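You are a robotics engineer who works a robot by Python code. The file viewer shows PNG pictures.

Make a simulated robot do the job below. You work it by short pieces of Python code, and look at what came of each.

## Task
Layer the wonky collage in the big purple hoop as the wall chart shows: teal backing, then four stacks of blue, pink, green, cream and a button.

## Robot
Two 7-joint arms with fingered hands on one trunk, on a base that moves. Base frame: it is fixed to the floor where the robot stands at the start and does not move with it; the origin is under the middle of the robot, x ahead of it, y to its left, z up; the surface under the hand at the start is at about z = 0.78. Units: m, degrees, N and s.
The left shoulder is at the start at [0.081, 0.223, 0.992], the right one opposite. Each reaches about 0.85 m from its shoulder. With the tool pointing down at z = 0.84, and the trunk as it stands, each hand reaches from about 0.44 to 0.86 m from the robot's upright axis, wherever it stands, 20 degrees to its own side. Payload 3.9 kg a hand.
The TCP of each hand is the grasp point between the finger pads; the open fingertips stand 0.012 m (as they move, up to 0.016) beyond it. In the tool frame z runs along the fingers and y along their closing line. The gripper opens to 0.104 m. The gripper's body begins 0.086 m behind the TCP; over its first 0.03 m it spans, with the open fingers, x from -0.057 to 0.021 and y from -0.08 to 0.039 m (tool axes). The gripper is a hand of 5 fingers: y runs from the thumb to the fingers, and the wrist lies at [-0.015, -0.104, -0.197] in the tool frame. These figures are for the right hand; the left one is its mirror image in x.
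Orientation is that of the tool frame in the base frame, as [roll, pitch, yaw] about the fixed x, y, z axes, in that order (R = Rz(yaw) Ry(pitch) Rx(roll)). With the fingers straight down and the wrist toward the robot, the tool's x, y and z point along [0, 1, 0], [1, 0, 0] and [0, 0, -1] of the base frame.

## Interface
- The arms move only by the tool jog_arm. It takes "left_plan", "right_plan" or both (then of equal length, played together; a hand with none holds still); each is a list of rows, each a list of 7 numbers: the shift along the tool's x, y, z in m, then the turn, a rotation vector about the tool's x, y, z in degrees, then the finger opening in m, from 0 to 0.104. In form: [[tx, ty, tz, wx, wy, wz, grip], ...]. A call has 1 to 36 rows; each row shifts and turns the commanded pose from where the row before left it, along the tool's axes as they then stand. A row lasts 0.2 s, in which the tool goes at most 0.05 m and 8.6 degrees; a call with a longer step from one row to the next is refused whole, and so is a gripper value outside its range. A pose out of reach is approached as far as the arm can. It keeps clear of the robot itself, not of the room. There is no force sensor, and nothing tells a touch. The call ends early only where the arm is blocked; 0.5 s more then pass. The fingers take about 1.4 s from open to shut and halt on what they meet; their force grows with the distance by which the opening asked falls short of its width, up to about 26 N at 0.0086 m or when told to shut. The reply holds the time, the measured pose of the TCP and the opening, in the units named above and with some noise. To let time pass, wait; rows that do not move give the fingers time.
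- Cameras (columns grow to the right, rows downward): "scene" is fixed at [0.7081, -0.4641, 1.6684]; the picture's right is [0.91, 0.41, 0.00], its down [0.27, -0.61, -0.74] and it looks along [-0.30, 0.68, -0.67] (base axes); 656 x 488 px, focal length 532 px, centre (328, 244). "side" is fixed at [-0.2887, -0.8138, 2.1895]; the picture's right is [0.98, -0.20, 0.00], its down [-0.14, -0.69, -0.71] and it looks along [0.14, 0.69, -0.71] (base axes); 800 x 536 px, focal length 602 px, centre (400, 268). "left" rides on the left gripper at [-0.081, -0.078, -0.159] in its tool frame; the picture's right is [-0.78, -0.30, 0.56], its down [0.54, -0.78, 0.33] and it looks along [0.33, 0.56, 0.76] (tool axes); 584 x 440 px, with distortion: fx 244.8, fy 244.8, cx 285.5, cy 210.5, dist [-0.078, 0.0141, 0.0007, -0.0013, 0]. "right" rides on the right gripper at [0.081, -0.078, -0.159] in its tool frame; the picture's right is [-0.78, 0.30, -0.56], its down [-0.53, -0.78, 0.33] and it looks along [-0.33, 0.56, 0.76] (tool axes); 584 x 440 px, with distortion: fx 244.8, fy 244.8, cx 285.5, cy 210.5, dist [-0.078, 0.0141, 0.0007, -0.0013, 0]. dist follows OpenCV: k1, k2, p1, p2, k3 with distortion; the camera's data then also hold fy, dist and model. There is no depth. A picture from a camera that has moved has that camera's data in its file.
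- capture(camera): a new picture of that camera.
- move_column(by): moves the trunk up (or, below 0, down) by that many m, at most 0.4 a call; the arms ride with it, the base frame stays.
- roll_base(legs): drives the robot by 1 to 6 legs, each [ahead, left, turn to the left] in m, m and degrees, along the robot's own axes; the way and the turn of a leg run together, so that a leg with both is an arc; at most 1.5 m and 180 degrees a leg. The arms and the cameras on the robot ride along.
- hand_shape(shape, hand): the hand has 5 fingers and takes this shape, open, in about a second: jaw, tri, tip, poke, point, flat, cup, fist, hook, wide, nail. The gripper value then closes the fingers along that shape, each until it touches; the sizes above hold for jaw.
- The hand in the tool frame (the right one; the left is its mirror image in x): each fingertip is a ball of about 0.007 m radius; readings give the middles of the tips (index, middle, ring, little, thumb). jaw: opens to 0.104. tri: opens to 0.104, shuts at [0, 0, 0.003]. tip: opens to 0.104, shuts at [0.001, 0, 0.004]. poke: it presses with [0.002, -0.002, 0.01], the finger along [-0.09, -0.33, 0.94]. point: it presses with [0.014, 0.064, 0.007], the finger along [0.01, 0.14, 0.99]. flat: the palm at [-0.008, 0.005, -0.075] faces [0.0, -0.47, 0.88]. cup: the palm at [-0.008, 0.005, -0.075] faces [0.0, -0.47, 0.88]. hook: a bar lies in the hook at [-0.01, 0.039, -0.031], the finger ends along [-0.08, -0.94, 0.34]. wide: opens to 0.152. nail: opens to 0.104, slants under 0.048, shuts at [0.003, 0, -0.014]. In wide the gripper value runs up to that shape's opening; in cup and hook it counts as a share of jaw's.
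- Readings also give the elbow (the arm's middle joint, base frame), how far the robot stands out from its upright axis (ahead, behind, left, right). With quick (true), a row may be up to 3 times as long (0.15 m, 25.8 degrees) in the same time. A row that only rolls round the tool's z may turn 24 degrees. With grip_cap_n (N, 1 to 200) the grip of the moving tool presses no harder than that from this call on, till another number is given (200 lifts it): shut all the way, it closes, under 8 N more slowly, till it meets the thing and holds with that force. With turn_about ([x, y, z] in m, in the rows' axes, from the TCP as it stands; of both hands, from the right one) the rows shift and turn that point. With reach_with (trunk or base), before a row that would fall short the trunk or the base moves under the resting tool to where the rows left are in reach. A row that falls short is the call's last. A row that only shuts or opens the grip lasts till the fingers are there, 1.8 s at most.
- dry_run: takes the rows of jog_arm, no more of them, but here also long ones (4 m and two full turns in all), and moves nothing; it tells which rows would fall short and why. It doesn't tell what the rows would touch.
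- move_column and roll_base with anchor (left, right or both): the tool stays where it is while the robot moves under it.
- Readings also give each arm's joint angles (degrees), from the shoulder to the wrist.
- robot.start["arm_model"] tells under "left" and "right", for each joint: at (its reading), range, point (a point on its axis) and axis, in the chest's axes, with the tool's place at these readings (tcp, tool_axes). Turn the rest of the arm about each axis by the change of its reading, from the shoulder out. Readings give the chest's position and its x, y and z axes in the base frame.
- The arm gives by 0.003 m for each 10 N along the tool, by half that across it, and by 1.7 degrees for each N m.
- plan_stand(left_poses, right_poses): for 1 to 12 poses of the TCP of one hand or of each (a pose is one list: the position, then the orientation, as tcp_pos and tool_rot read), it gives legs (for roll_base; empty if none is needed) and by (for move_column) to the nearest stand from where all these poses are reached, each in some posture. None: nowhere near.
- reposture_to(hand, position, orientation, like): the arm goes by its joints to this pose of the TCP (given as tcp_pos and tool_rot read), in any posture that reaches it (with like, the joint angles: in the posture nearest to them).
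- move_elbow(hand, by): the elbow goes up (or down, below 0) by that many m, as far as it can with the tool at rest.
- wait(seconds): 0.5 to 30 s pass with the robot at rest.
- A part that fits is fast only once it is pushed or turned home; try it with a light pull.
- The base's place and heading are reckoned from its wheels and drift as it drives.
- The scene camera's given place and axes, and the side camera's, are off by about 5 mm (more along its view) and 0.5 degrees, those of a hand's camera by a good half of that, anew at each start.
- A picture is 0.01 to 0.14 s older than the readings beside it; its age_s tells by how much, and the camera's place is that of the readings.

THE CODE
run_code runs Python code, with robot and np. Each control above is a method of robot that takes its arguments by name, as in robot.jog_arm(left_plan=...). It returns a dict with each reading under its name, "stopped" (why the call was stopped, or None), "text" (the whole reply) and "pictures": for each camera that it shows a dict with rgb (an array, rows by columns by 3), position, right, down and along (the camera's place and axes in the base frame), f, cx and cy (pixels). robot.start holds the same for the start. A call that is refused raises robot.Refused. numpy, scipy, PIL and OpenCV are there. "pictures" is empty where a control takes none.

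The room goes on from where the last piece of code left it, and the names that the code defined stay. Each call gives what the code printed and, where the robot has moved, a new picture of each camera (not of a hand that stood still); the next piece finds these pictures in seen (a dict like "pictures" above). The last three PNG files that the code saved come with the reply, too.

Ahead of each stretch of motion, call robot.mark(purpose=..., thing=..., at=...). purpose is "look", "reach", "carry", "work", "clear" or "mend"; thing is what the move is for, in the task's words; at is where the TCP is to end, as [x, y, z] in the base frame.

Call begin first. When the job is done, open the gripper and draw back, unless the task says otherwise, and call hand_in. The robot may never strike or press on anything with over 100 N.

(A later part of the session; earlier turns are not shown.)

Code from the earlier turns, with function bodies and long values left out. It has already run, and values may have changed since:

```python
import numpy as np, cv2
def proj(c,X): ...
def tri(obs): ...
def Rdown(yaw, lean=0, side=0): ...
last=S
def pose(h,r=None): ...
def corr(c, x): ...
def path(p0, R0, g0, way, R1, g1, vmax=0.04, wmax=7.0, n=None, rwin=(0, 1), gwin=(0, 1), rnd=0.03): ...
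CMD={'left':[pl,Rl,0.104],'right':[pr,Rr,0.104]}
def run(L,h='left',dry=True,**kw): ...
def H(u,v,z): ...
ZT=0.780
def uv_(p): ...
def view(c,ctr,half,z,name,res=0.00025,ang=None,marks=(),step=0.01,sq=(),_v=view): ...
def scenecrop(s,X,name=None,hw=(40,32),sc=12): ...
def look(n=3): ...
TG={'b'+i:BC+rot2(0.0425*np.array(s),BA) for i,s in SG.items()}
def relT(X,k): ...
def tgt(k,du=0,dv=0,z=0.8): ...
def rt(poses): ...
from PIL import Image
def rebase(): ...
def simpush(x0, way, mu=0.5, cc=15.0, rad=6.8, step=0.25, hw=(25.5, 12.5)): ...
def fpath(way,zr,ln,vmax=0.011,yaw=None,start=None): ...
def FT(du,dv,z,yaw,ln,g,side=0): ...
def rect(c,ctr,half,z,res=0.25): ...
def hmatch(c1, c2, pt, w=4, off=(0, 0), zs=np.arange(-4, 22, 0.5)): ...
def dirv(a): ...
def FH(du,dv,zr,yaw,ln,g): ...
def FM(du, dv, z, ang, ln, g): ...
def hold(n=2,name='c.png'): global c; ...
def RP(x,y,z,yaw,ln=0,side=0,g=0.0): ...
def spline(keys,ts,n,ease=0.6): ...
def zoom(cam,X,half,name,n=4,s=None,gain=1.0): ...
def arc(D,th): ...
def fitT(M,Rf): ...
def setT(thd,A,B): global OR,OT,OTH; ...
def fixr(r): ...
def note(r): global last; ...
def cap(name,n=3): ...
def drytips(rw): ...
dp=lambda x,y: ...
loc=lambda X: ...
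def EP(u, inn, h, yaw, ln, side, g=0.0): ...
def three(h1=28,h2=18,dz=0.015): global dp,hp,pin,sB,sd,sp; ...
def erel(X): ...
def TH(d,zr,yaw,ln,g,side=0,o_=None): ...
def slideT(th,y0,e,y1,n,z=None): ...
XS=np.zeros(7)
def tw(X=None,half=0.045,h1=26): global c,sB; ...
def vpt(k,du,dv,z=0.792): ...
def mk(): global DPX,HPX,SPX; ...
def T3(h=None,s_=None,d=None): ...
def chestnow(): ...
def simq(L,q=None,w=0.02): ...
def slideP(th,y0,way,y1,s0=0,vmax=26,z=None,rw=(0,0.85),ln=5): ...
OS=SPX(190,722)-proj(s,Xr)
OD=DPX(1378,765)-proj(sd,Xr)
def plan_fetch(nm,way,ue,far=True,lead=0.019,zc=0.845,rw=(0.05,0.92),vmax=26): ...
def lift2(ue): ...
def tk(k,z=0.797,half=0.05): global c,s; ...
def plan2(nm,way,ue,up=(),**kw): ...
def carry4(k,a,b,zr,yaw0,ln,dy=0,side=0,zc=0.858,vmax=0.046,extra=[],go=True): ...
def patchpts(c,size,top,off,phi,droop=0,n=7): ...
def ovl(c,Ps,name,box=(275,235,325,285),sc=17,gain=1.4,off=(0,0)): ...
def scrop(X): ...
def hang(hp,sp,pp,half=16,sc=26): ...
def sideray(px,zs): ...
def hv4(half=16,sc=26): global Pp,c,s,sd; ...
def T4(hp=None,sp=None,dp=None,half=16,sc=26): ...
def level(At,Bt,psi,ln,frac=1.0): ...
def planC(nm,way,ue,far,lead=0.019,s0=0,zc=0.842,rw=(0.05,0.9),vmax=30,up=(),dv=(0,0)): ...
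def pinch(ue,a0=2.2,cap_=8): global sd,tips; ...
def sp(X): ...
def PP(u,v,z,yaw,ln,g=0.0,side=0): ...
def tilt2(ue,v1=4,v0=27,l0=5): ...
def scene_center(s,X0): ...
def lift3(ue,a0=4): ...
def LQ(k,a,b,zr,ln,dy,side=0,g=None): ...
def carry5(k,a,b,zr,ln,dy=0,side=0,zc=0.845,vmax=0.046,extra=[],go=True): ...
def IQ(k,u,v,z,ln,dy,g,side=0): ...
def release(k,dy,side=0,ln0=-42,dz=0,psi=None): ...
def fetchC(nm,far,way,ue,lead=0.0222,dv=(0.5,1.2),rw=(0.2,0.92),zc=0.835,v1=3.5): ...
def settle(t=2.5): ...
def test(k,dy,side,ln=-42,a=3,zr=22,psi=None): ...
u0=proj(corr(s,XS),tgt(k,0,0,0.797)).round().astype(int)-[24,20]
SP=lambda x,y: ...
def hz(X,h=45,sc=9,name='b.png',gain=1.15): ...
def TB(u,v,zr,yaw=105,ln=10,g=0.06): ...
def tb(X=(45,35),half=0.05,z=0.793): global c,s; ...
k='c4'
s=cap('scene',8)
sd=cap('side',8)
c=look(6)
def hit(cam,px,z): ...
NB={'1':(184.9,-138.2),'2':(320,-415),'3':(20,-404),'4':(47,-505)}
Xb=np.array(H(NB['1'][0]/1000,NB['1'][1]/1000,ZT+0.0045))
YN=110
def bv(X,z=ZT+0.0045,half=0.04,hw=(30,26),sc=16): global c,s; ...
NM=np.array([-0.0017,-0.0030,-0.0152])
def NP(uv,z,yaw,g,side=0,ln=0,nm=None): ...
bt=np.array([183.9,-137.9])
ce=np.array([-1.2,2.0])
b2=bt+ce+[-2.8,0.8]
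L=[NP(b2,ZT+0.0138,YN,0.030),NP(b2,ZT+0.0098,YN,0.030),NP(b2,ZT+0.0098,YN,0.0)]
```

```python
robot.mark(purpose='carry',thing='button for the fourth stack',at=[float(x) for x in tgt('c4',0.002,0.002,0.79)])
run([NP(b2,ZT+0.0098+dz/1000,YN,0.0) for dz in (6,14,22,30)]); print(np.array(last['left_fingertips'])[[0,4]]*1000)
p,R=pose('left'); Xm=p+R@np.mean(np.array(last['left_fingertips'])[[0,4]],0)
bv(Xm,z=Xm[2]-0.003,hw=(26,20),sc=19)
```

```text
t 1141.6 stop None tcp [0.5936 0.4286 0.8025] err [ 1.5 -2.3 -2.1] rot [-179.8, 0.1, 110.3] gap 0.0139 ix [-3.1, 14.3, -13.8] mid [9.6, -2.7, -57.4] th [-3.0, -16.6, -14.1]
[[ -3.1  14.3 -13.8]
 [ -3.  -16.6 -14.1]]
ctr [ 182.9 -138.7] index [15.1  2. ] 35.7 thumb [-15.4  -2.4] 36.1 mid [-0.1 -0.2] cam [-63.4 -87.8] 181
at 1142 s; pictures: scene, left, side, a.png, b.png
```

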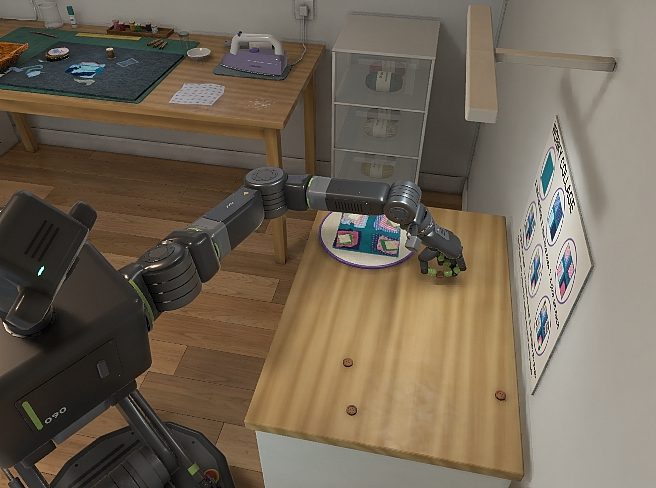

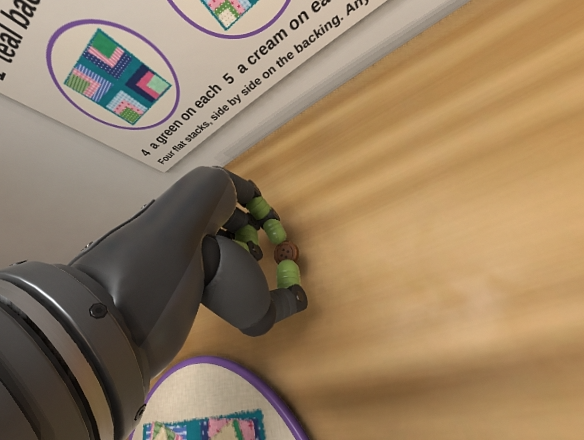

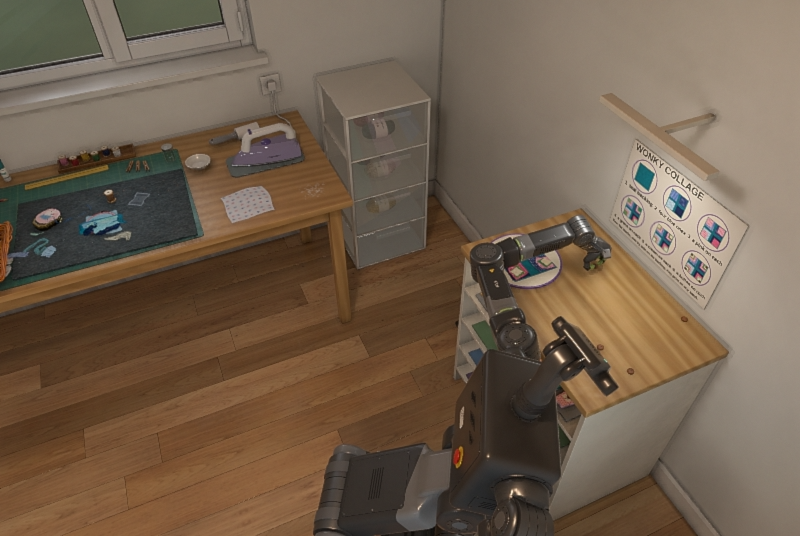

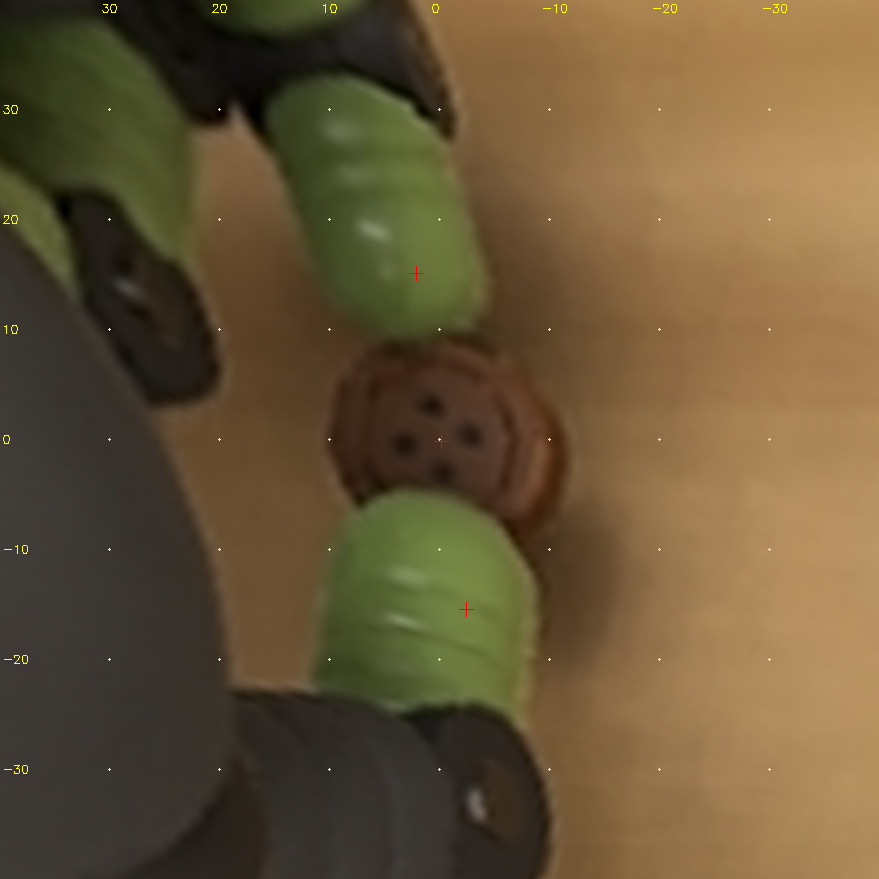

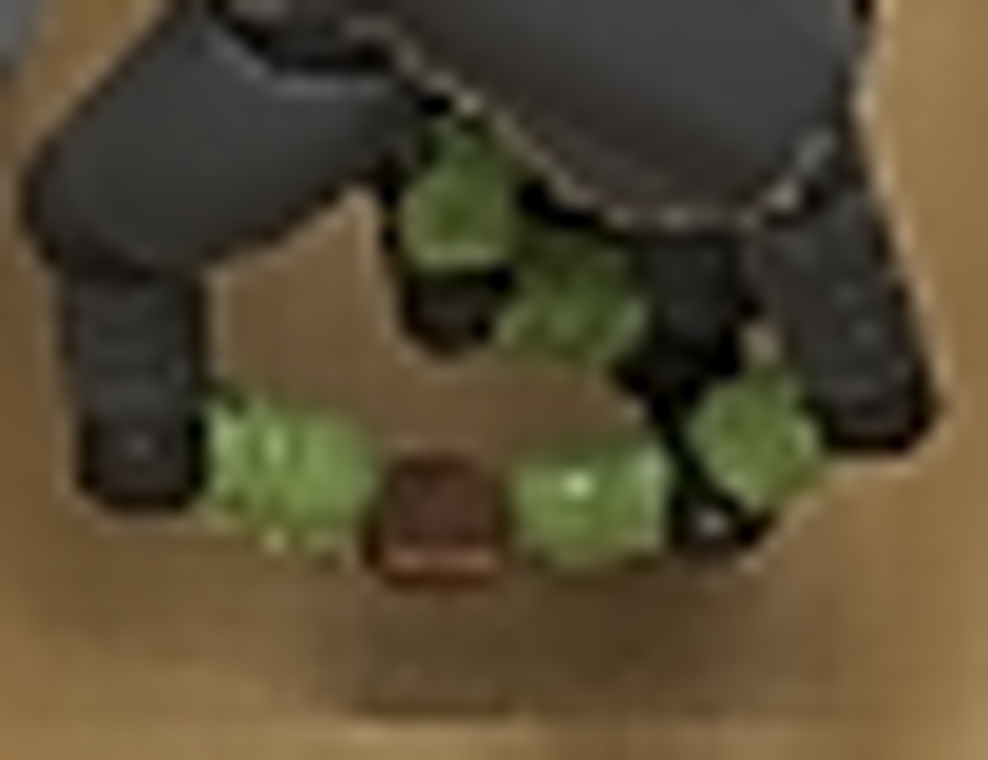

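```python
NM=np.array([-0.003,-0.0011,-0.014])
def NK(k,du,dv,zr,yaw,g,side=0,ln=0): return NP(np.array(TG[k])*1000+[du,dv],0.791+zr/1000,yaw,g,side,ln)
def bk(k,z=0.797,half=0.035):
    global c,s,sd,u0,d0
    c=look(5); s=cap('scene',8); sd=cap('side',8); tp=[c['tcp']+c['R']@c['tips'][i] for i in (0,4)]; m=(tp[0]+tp[1])/2
    X=tgt(k,0,0,z); view(c,X,half,z,'a.png',res=half/440,marks=[m]); a=scenecrop(s,X+[0,0,0.006],None,hw=(24,19),sc=20)
    u0=proj(corr(s,XS),X+[0,0,0.006]).round().astype(int)-[24,19]; d0=proj(sd,X+[0,0,0.006]).round().astype(int)-[17,19]
    b=cv2.resize(np.clip(sd['rgb'][d0[1]:d0[1]+38,d0[0]:d0[0]+34]*1.25,0,255).astype(np.uint8),None,fx=20,fy=20,interpolation=cv2.INTER_CUBIC)
    Image.fromarray(np.hstack([a,b])).save('b.png')
    print('mid',relT(m,k),'index',relT(tp[0],k),'thumb',relT(tp[1],k),'cam',relT(c['position'],k),'gap',last['left_opening'] if 'left_opening' in last else '')
def B3(h=None,s_=None,d=None,z=0.797):
    ob=[]
    if h is not None: ob.append((c,proj(c,vpt(k,*h,z=z))))
    if s_ is not None: ob.append((s,u0+(np.array(s_)+0.5)/20-0.5-OS))
    if d is not None: ob.append((sd,d0+(np.array([d[0]-960,d[1]])+0.5)/20-0.5-OD))
    X,e=tri(ob); return relT(X,k).tolist(),[v.tolist() for v in e]
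k='c4'; p0,R0,g0=CMD['left']; e=NK(k,2,3.5,32,YN,0.0)
L=path(p0,R0,0,[np.r_[(3*p0[:2]+e[0][:2])/4,0.820],np.r_[(p0[:2]+3*e[0][:2])/4,0.820],e[0]],e[1],0,vmax=0.03)
print(len(L),rt(L+[NK(k,2,3.5,16,YN,0.0)])); run(L); bk(k)
```

```text
8 OK
t 1143.7 stop None tcp [0.4535 0.4926 0.8073] err [-0.5 -4.1 -1.7] rot [-179.9, 0.1, 110.3] gap 0.0139 ix [-2.9, 13.7, -13.4] mid [9.6, -2.7, -57.4] th [-2.6, -15.9, -13.5]
mid [ 1.3  0.5 30.2] index [15.9  2.5 30.1] thumb [-13.4  -1.6  30.3] cam [-62.1 -87.4 176.1] gap
at 1144 s; pictures: scene, left, side, a.png, b.png
```

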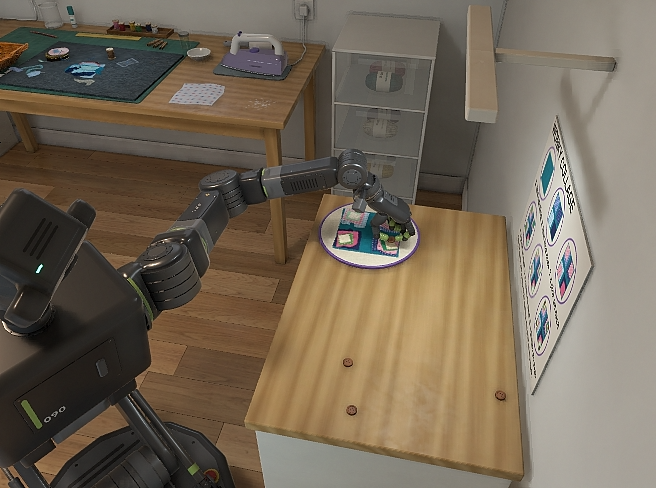

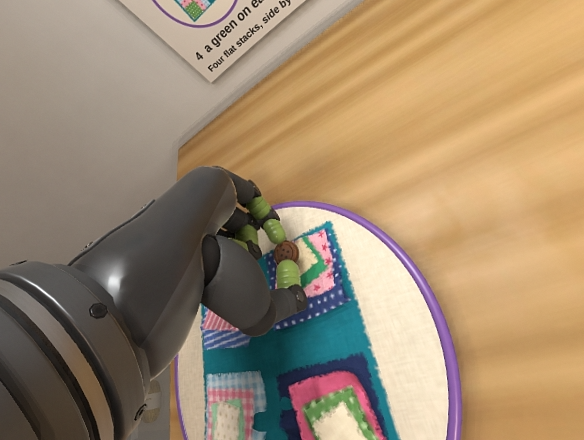

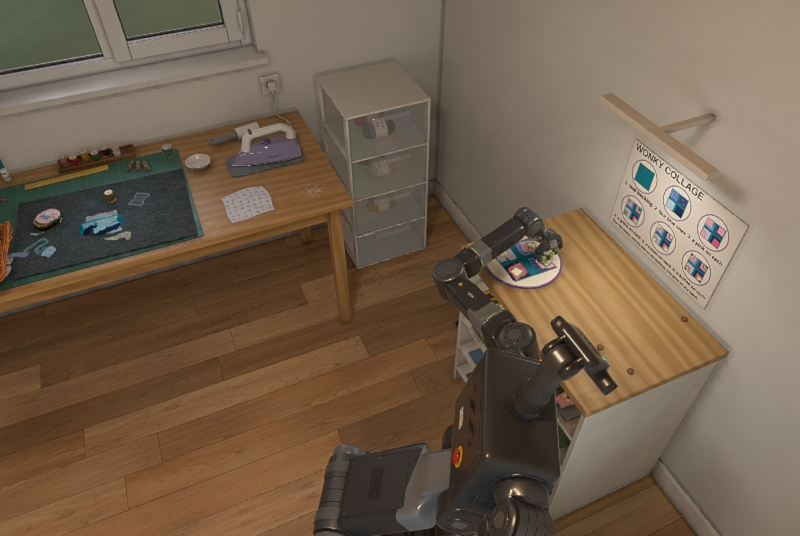

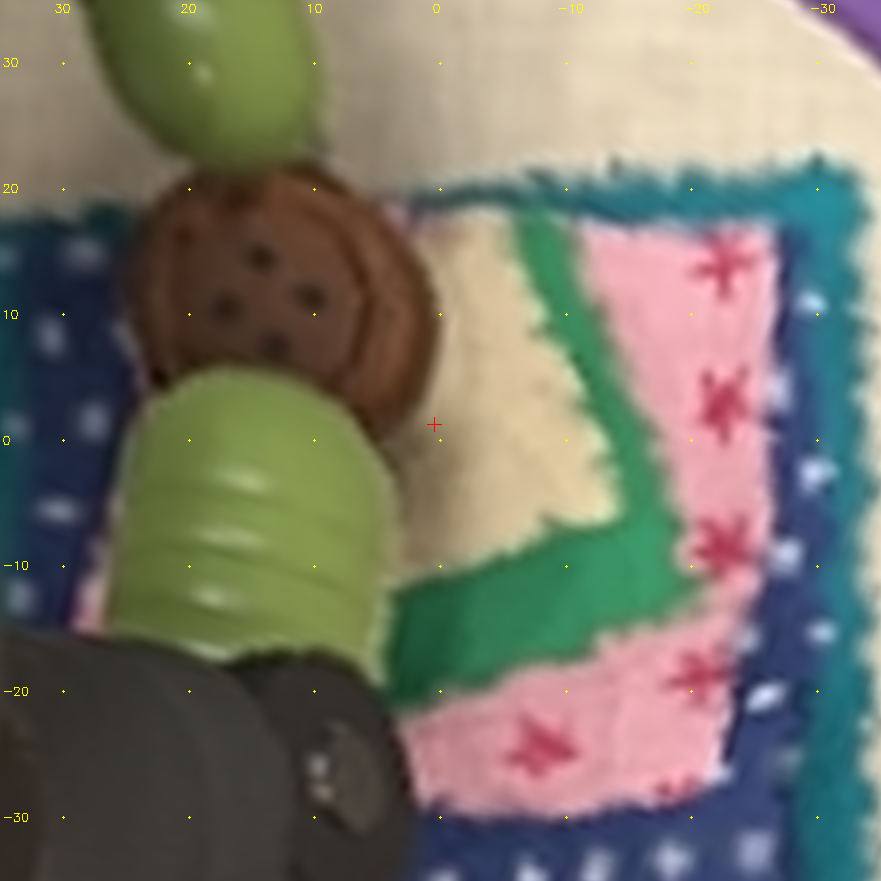

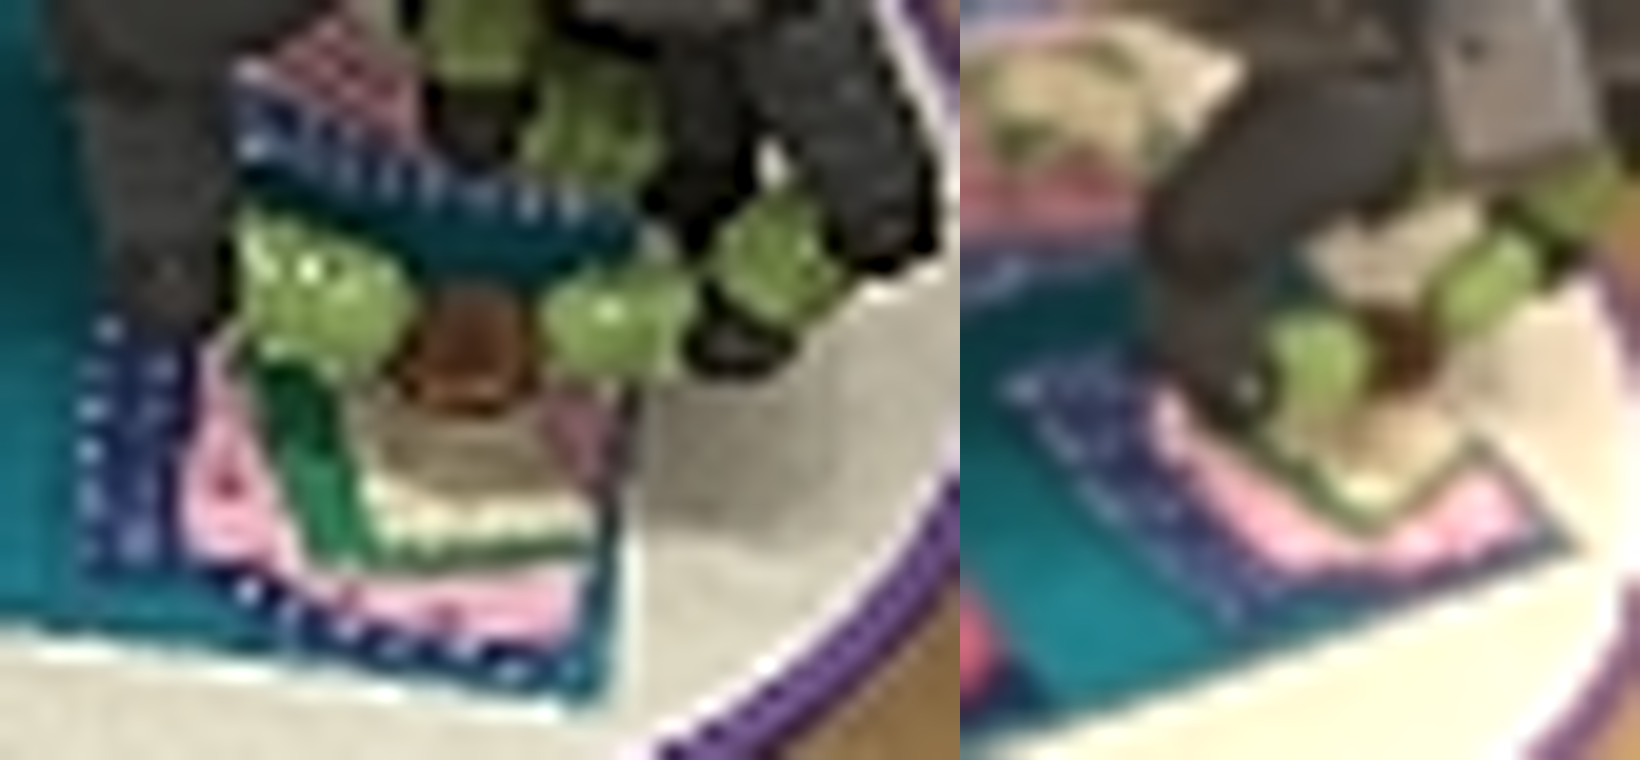

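```python
print('near-right',B3((-6.5,-14.5),(378,545),(1378,512)))
print('far-right',B3((18.5,-6),(592,535),(1470,432)))
print('near-left',B3(None,(335,388),(1270,420)))
print('button',B3((11,13.6),(466,338),(1405,340)))
print('pink nr',B3((-29,-21),(182,550),(1275,570)),'backing fr',B3((22.5,-33),(598,705),(1580,550)))
```

```text
near-right ([-4.3, -13.1, 1.7], [[0.2, -1.1], [0.1, -0.5], [-0.2, 0.3]])
far-right ([21.3, -3.1, 0.2], [[-0.1, 0.0], [0.3, -0.7], [0.0, 0.6]])
near-left ([-12.7, 7.1, 8.1], [[0.2, -0.4], [0.0, 0.3]])
button ([3.2, -0.1, 26.5], [[1.4, -2.0], [0.3, -0.7], [-0.5, 0.4]])
pink nr ([-27.7, -19.6, 2.5], [[-0.3, -0.8], [0.1, -0.6], [-0.0, 0.5]]) backing fr ([25.8, -30.5, -2.7], [[0.7, 1.0], [0.4, -0.6], [0.1, 0.3]])
at 1144 s; pictures: none, as the robot has not moved
```

```python
du,dv=1.6,4.6
run([NK(k,du,dv,25,YN,0.0),NK(k,du,dv,19.5,YN,0.0),NK(k,du,dv,17.2,YN,0.0)]); bk(k)
```

```text
t 1144.8 stop None tcp [0.454  0.4957 0.7927] err [ 0.6 -2.  -1.5] rot [-179.8, 0.1, 110.3] gap 0.0139 ix [-2.9, 13.7, -13.4] mid [9.6, -2.7, -57.4] th [-3.1, -15.8, -15.2]
mid [ 1.8  2.6 15.6] index [16.3  4.9 14.6] thumb [-12.8   0.3  16.5] cam [-61.5 -85.2 160.6] gap
at 1145 s; pictures: scene, left, side, a.png, b.png
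```

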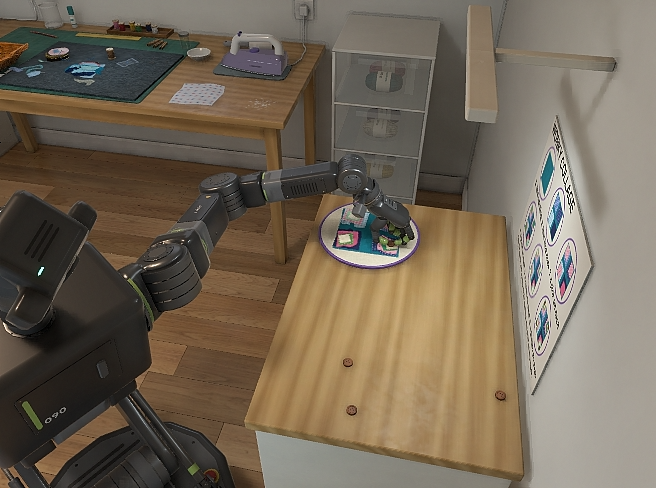

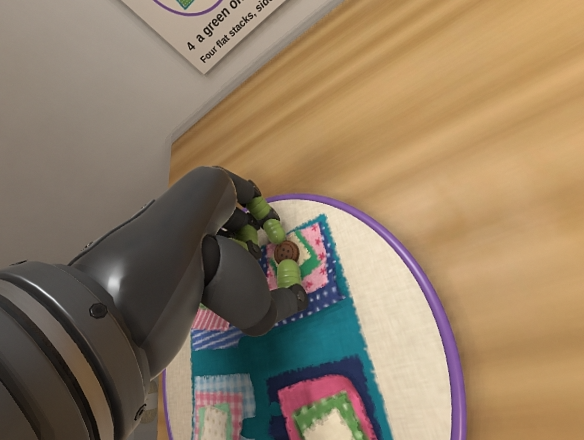

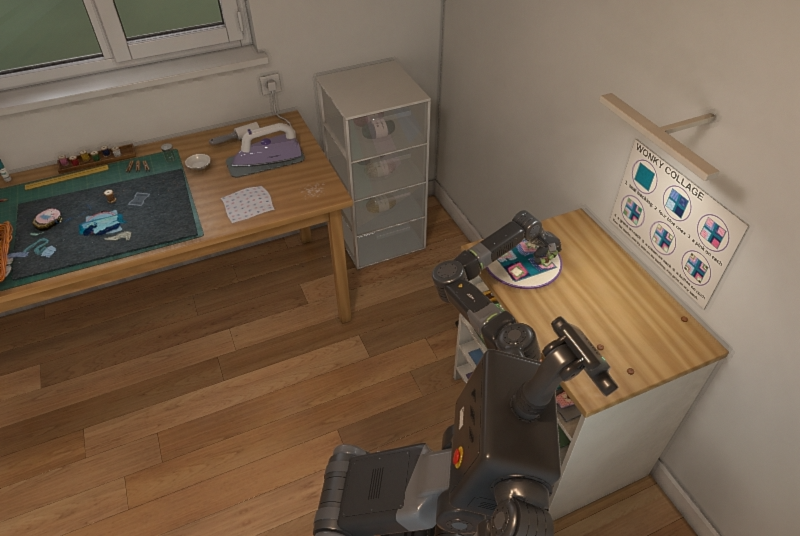

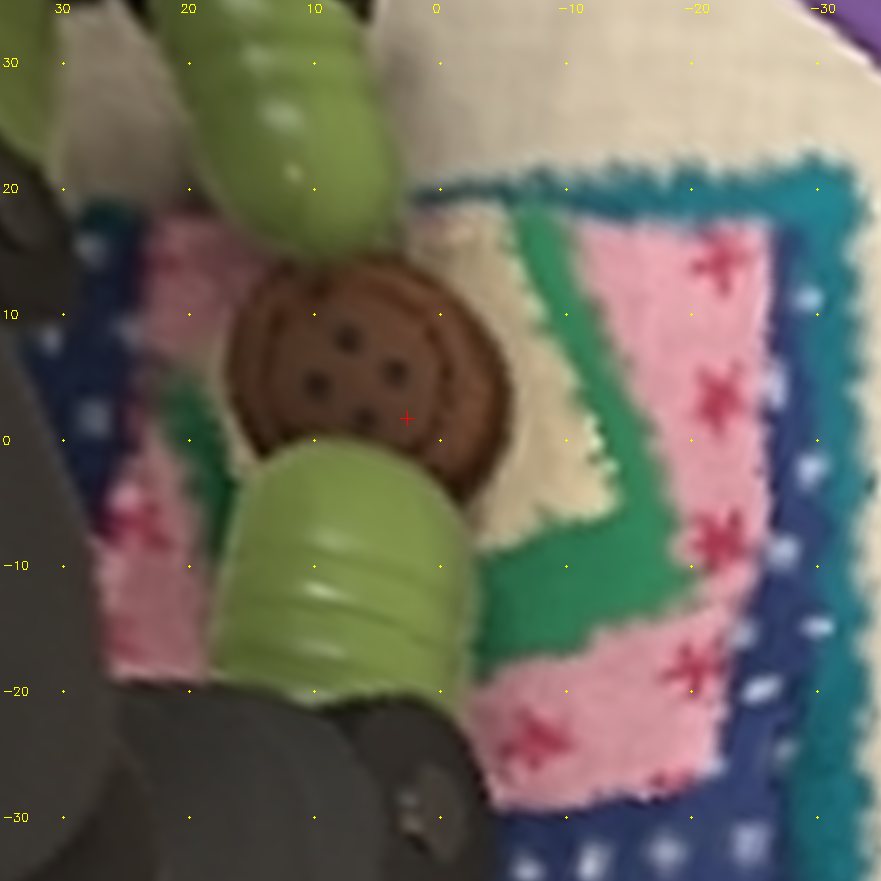

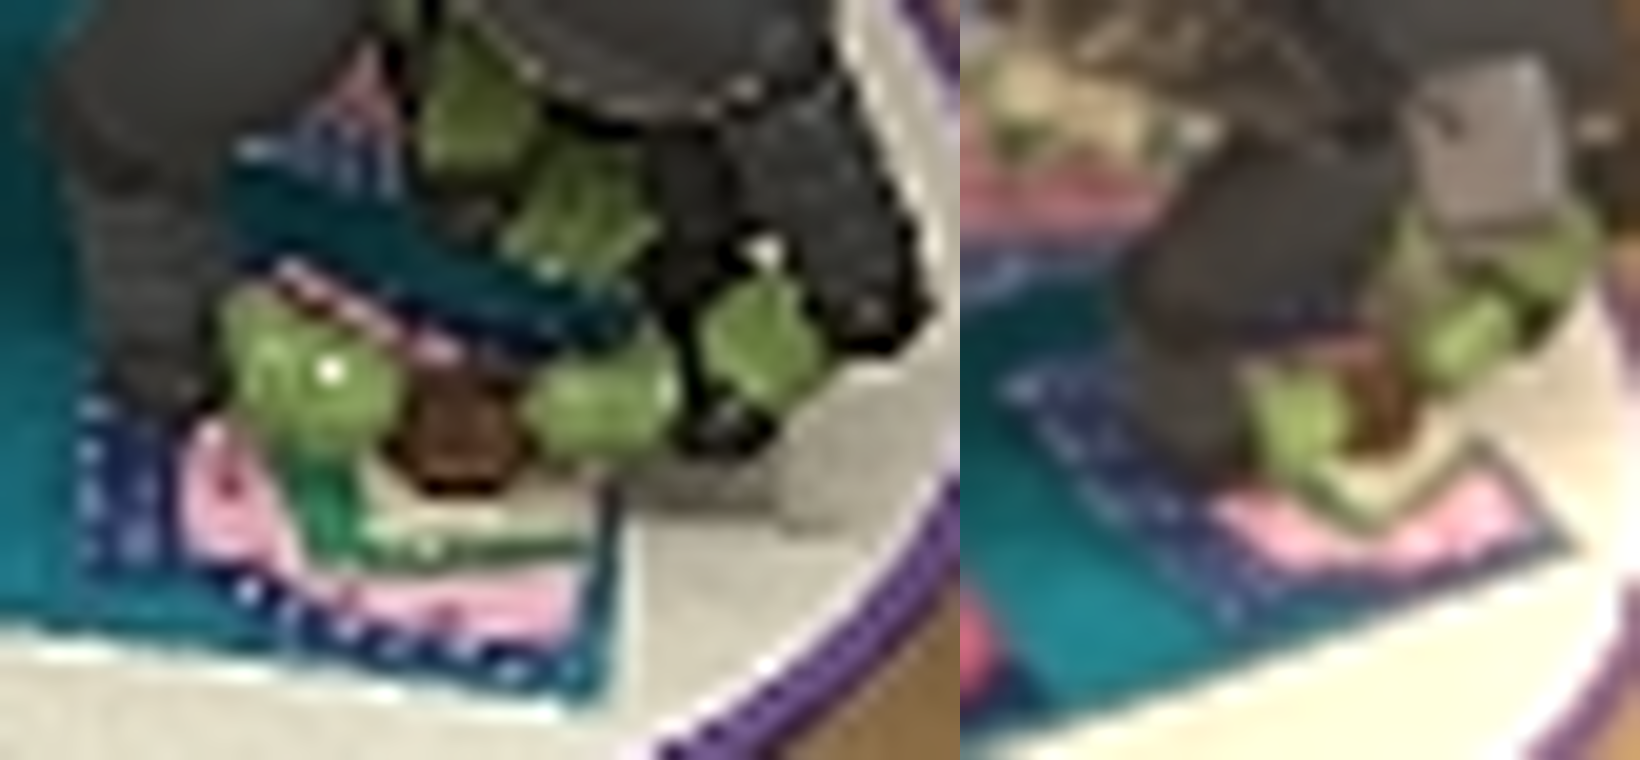

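```python
L=[NK(k,du,dv,17.2,YN,0.022),NK(k,du,dv,24,YN,0.024),NK(k,du,dv,34,YN,0.028),NK(k,du-2,dv-5,46,YN,0.030)]
robot.mark(purpose='clear',thing='button on the fourth stack',at=[float(x) for x in L[-1][0]])
run(L); bk(k)
```

```text
t 1146.7 stop None tcp [0.4528 0.4906 0.819 ] err [ 0.3 -1.8 -4. ] rot [-179.9, 0.1, 110.3] gap 0.0296 ix [-2.9, 21.9, -15.3] mid [9.4, -3.5, -46.7] th [-1.9, -23.0, -14.8]
mid [ 0.2 -2.5 42.8] index [22.5  0.3 43. ] thumb [-22.   -5.3  42.6] cam [-63.7 -90.9 187. ] gap
at 1147 s; pictures: scene, left, side, a.png, b.png
```

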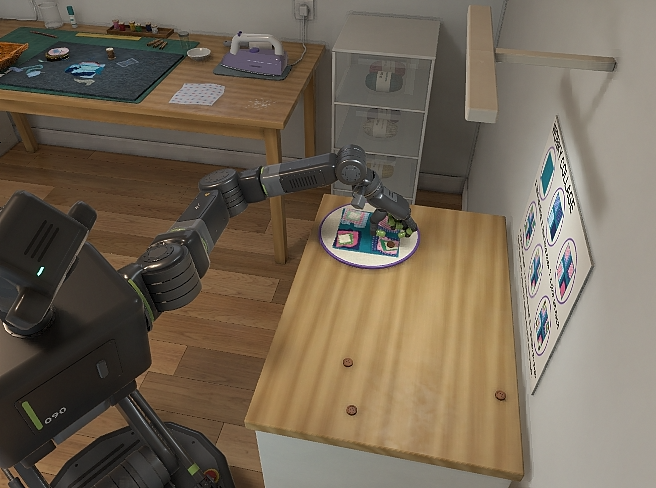

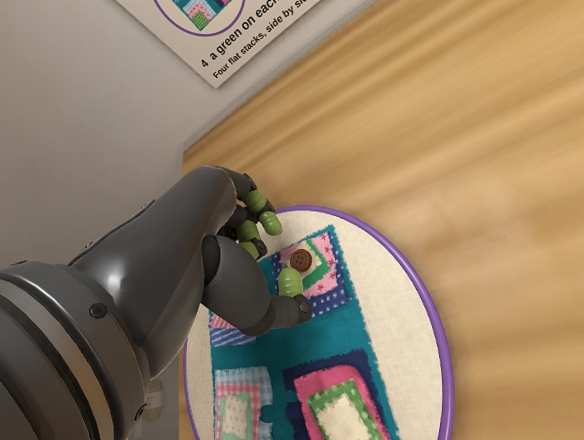

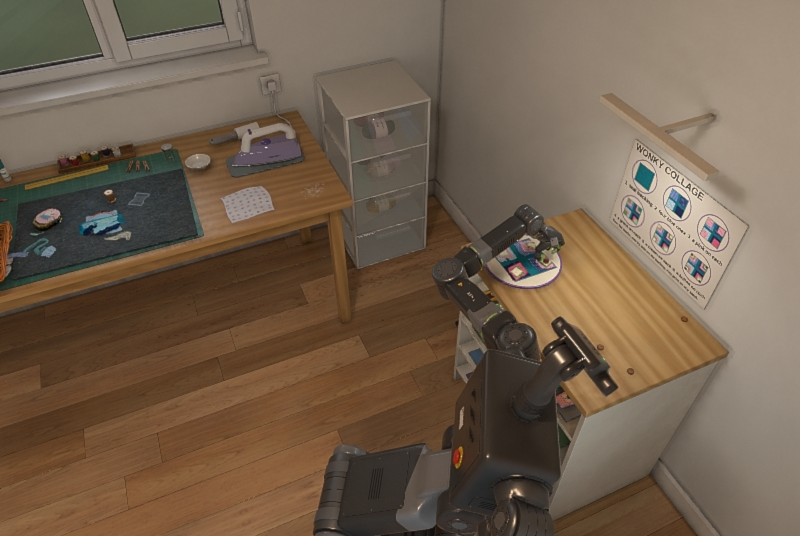

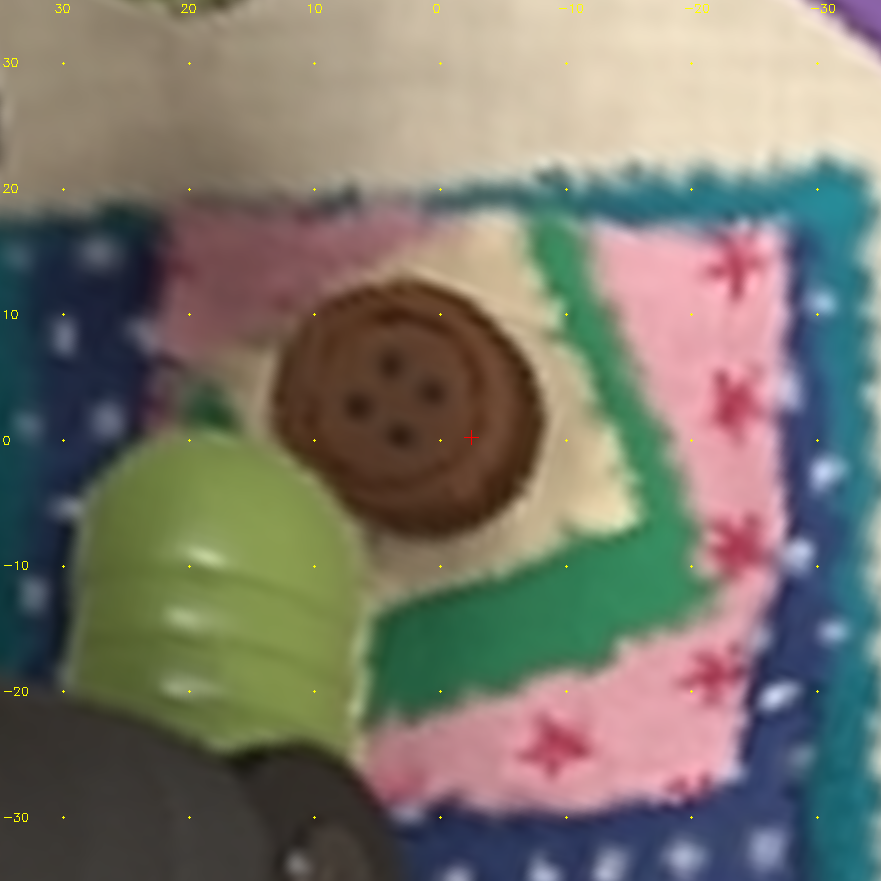

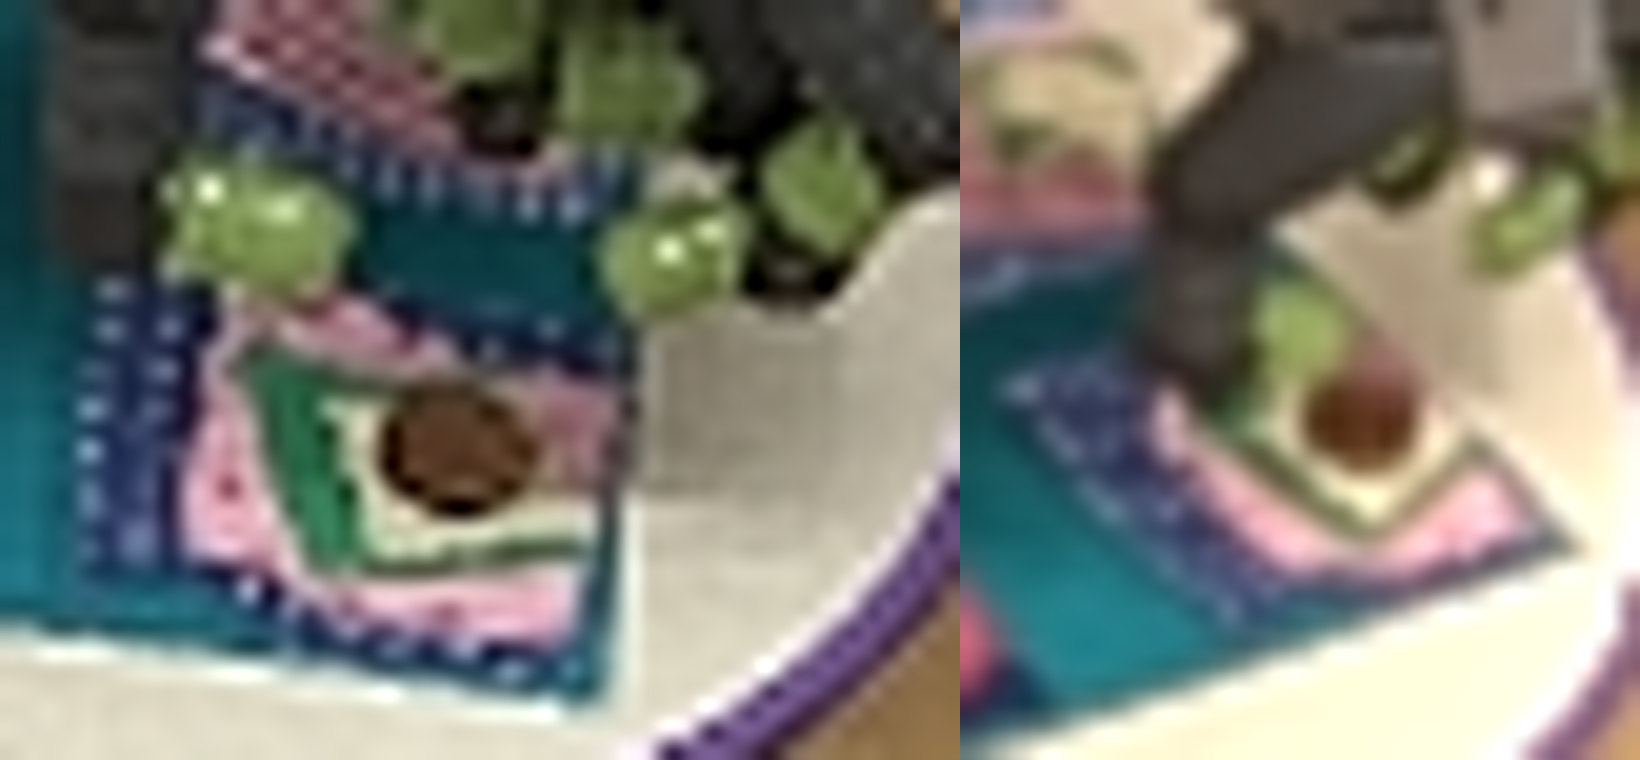

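```python
NO=np.array([-0.0022,-0.0003,-0.0145])
q0=np.array(last['left_joint angles'],float); cp,cR=chestnow(); p0,R0,g0=CMD['left']
for nm in ('3','4','2'):
    for yaw in (10,30,50,70,90,110,130):
        e=NP(NB[nm],ZT+0.007,yaw,0.03,nm=NO); L=path(p0,R0,g0,[e[0]+[0,0,0.03],e[0]],e[1],0.03,n=14)
        sq=simq(L); print(nm,yaw,rt(L)[:90],min(x[2][0] for x in sq),sq[-1][0],sq[-1][3])
for kk in ('c3','c2','c1'):
    for yaw in (80,95,110,125):
        e=NK(kk,0,0,15,yaw,0.02); L=path(p0,R0,g0,[e[0]+[0,0,0.03],e[0]],e[1],0.03,n=8); sq=simq(L); print(kk,yaw,rt(L)[:90],min(x[2][0] for x in sq))
```

```text
3 10 OK 86 [ 127.  106. -112.  113.  115.  -71.  -58.] 0.957
3 30 OK 102 [ 125.  112. -109.  121.  104.  -63.  -36.] 0.949
3 50 OK 106 [ 122.  116. -107.  129.   89.  -58.   -9.] 0.949
3 70 OK 92 [ 120.  116. -106.  136.   71.  -59.   22.] 0.953
3 90 OK 62 [ 118.  113. -106.  141.   55.  -68.   53.] 0.96
3 110 left hand would fall short: row 12, 13 (row 12: joint 4 at its end (1 is at the shoulder); 34 [106. 105. -97. 143.  50. -80.  81.] 0.988
3 130 left hand would fall short: row 12 (row 12: joint 4 at its end (1 is at the shoulder); sho 53 [107.  96. -98. 143.  50. -97. 105.] 0.989
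4 10 OK 101 [ 121.   89. -111.  113.  114.  -58.  -46.] 0.993
4 30 OK 106 [ 119.   93. -109.  121.   98.  -51.  -18.] 0.987
4 50 OK 94 [ 117.   95. -107.  128.   77.  -51.   16.] 0.985
4 70 OK 66 [ 116.   93. -106.  134.   60.  -60.   48.] 0.987
4 90 OK 32 [ 114.   88. -106.  138.   50.  -74.   75.] 0.993
4 110 OK 46 [ 113.   79. -105.  138.   50.  -90.   99.] 0.999
4 130 OK 52 [ 111.   71. -103.  135.   55. -103.  120.] 1.004
2 10 left hand would fall short: row 12, 13, 14 (row 12: the arm is stretched; short by 0.01 m  48 [ 103.   45. -101.    7.  138.  -88. -100.] 0.982
2 30 OK 63 [102.  47. -97.  12. 135. -80. -82.] 0.982
2 50 OK 100 [106.  64. -99.  47. 122. -57. -48.] 0.994
2 70 OK 102 [ 108.   69. -101.   61.  102.  -48.  -12.] 0.999
2 90 OK 88 [ 110.   70. -103.   70.   80.  -49.   24.] 1.001
2 110 OK 58 [ 110.   68. -102.   73.   65.  -59.   54.] 1.002
2 130 OK 30 [ 109.   63. -102.   72.   59.  -71.   75.] 1.002
c3 80 OK 68
c3 95 OK 92
c3 110 OK 105
c3 125 OK 105
c2 80 OK 65
c2 95 OK 88
c2 110 OK 103
c2 125 OK 106
c1 80 OK 88
c1 95 OK 102
c1 110 OK 105
c1 125 OK 103
at 1147 s; pictures: scene, side
```

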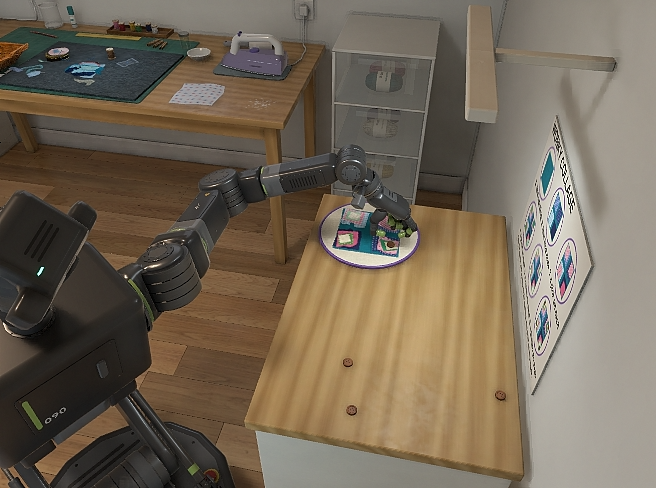

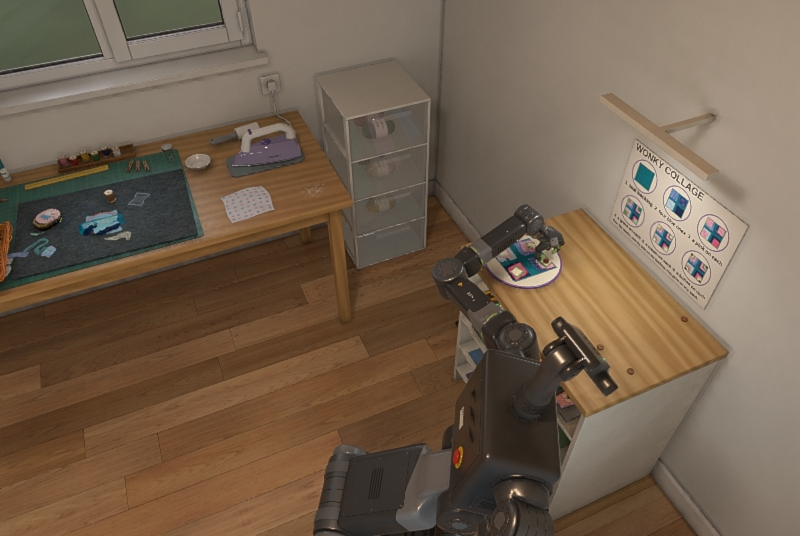

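```python
def goN(uv,yaw,zh=19,zc=0.825):
    p0,R0,g0=CMD['left']; e=NP(uv,ZT+zh/1000,yaw,0.030,nm=NO); d=e[0][:2]-p0[:2]; d/=np.linalg.norm(d)
    L=path(p0,R0,g0,[np.r_[p0[:2]+0.06*d,zc],np.r_[e[0][:2]-0.03*d,0.812],e[0]],e[1],0.030,vmax=0.047,rwin=(0,0.88),wmax=7.8)
    print(len(L),min(x[2][0] for x in simq(L))); return L
bt=np.array([19.5,-404.]); yN=58; ce=np.array([-0.5,2.3])
L=goN(bt+ce,yN)
robot.mark(purpose='reach',thing='button for the third stack',at=[float(x) for x in NP(bt,ZT+0.007,yN,0.03,nm=NO)[0]])
run(L); bv(np.array(H(*bt/1000,ZT+0.0045)),hw=(26,20),sc=19)
```

```text
11 103
t 1149.3 stop None tcp [0.4874 0.1329 0.7802] err [-0.6 -3.4 -4.3] rot [-180.0, 0.2, 58.2] gap 0.0296 ix [-2.9, 21.9, -15.3] mid [9.4, -3.5, -46.7] th [-1.9, -23.0, -14.8]
ctr [  19.5 -404. ] index [ 13.6 -16. ] 16.0 thumb [-18.3  15.7] 15.5 mid [-2.3 -0.1] cam [-111.5   -3.8] 160
at 1149 s; pictures: scene, left, side, a.png, b.png
```

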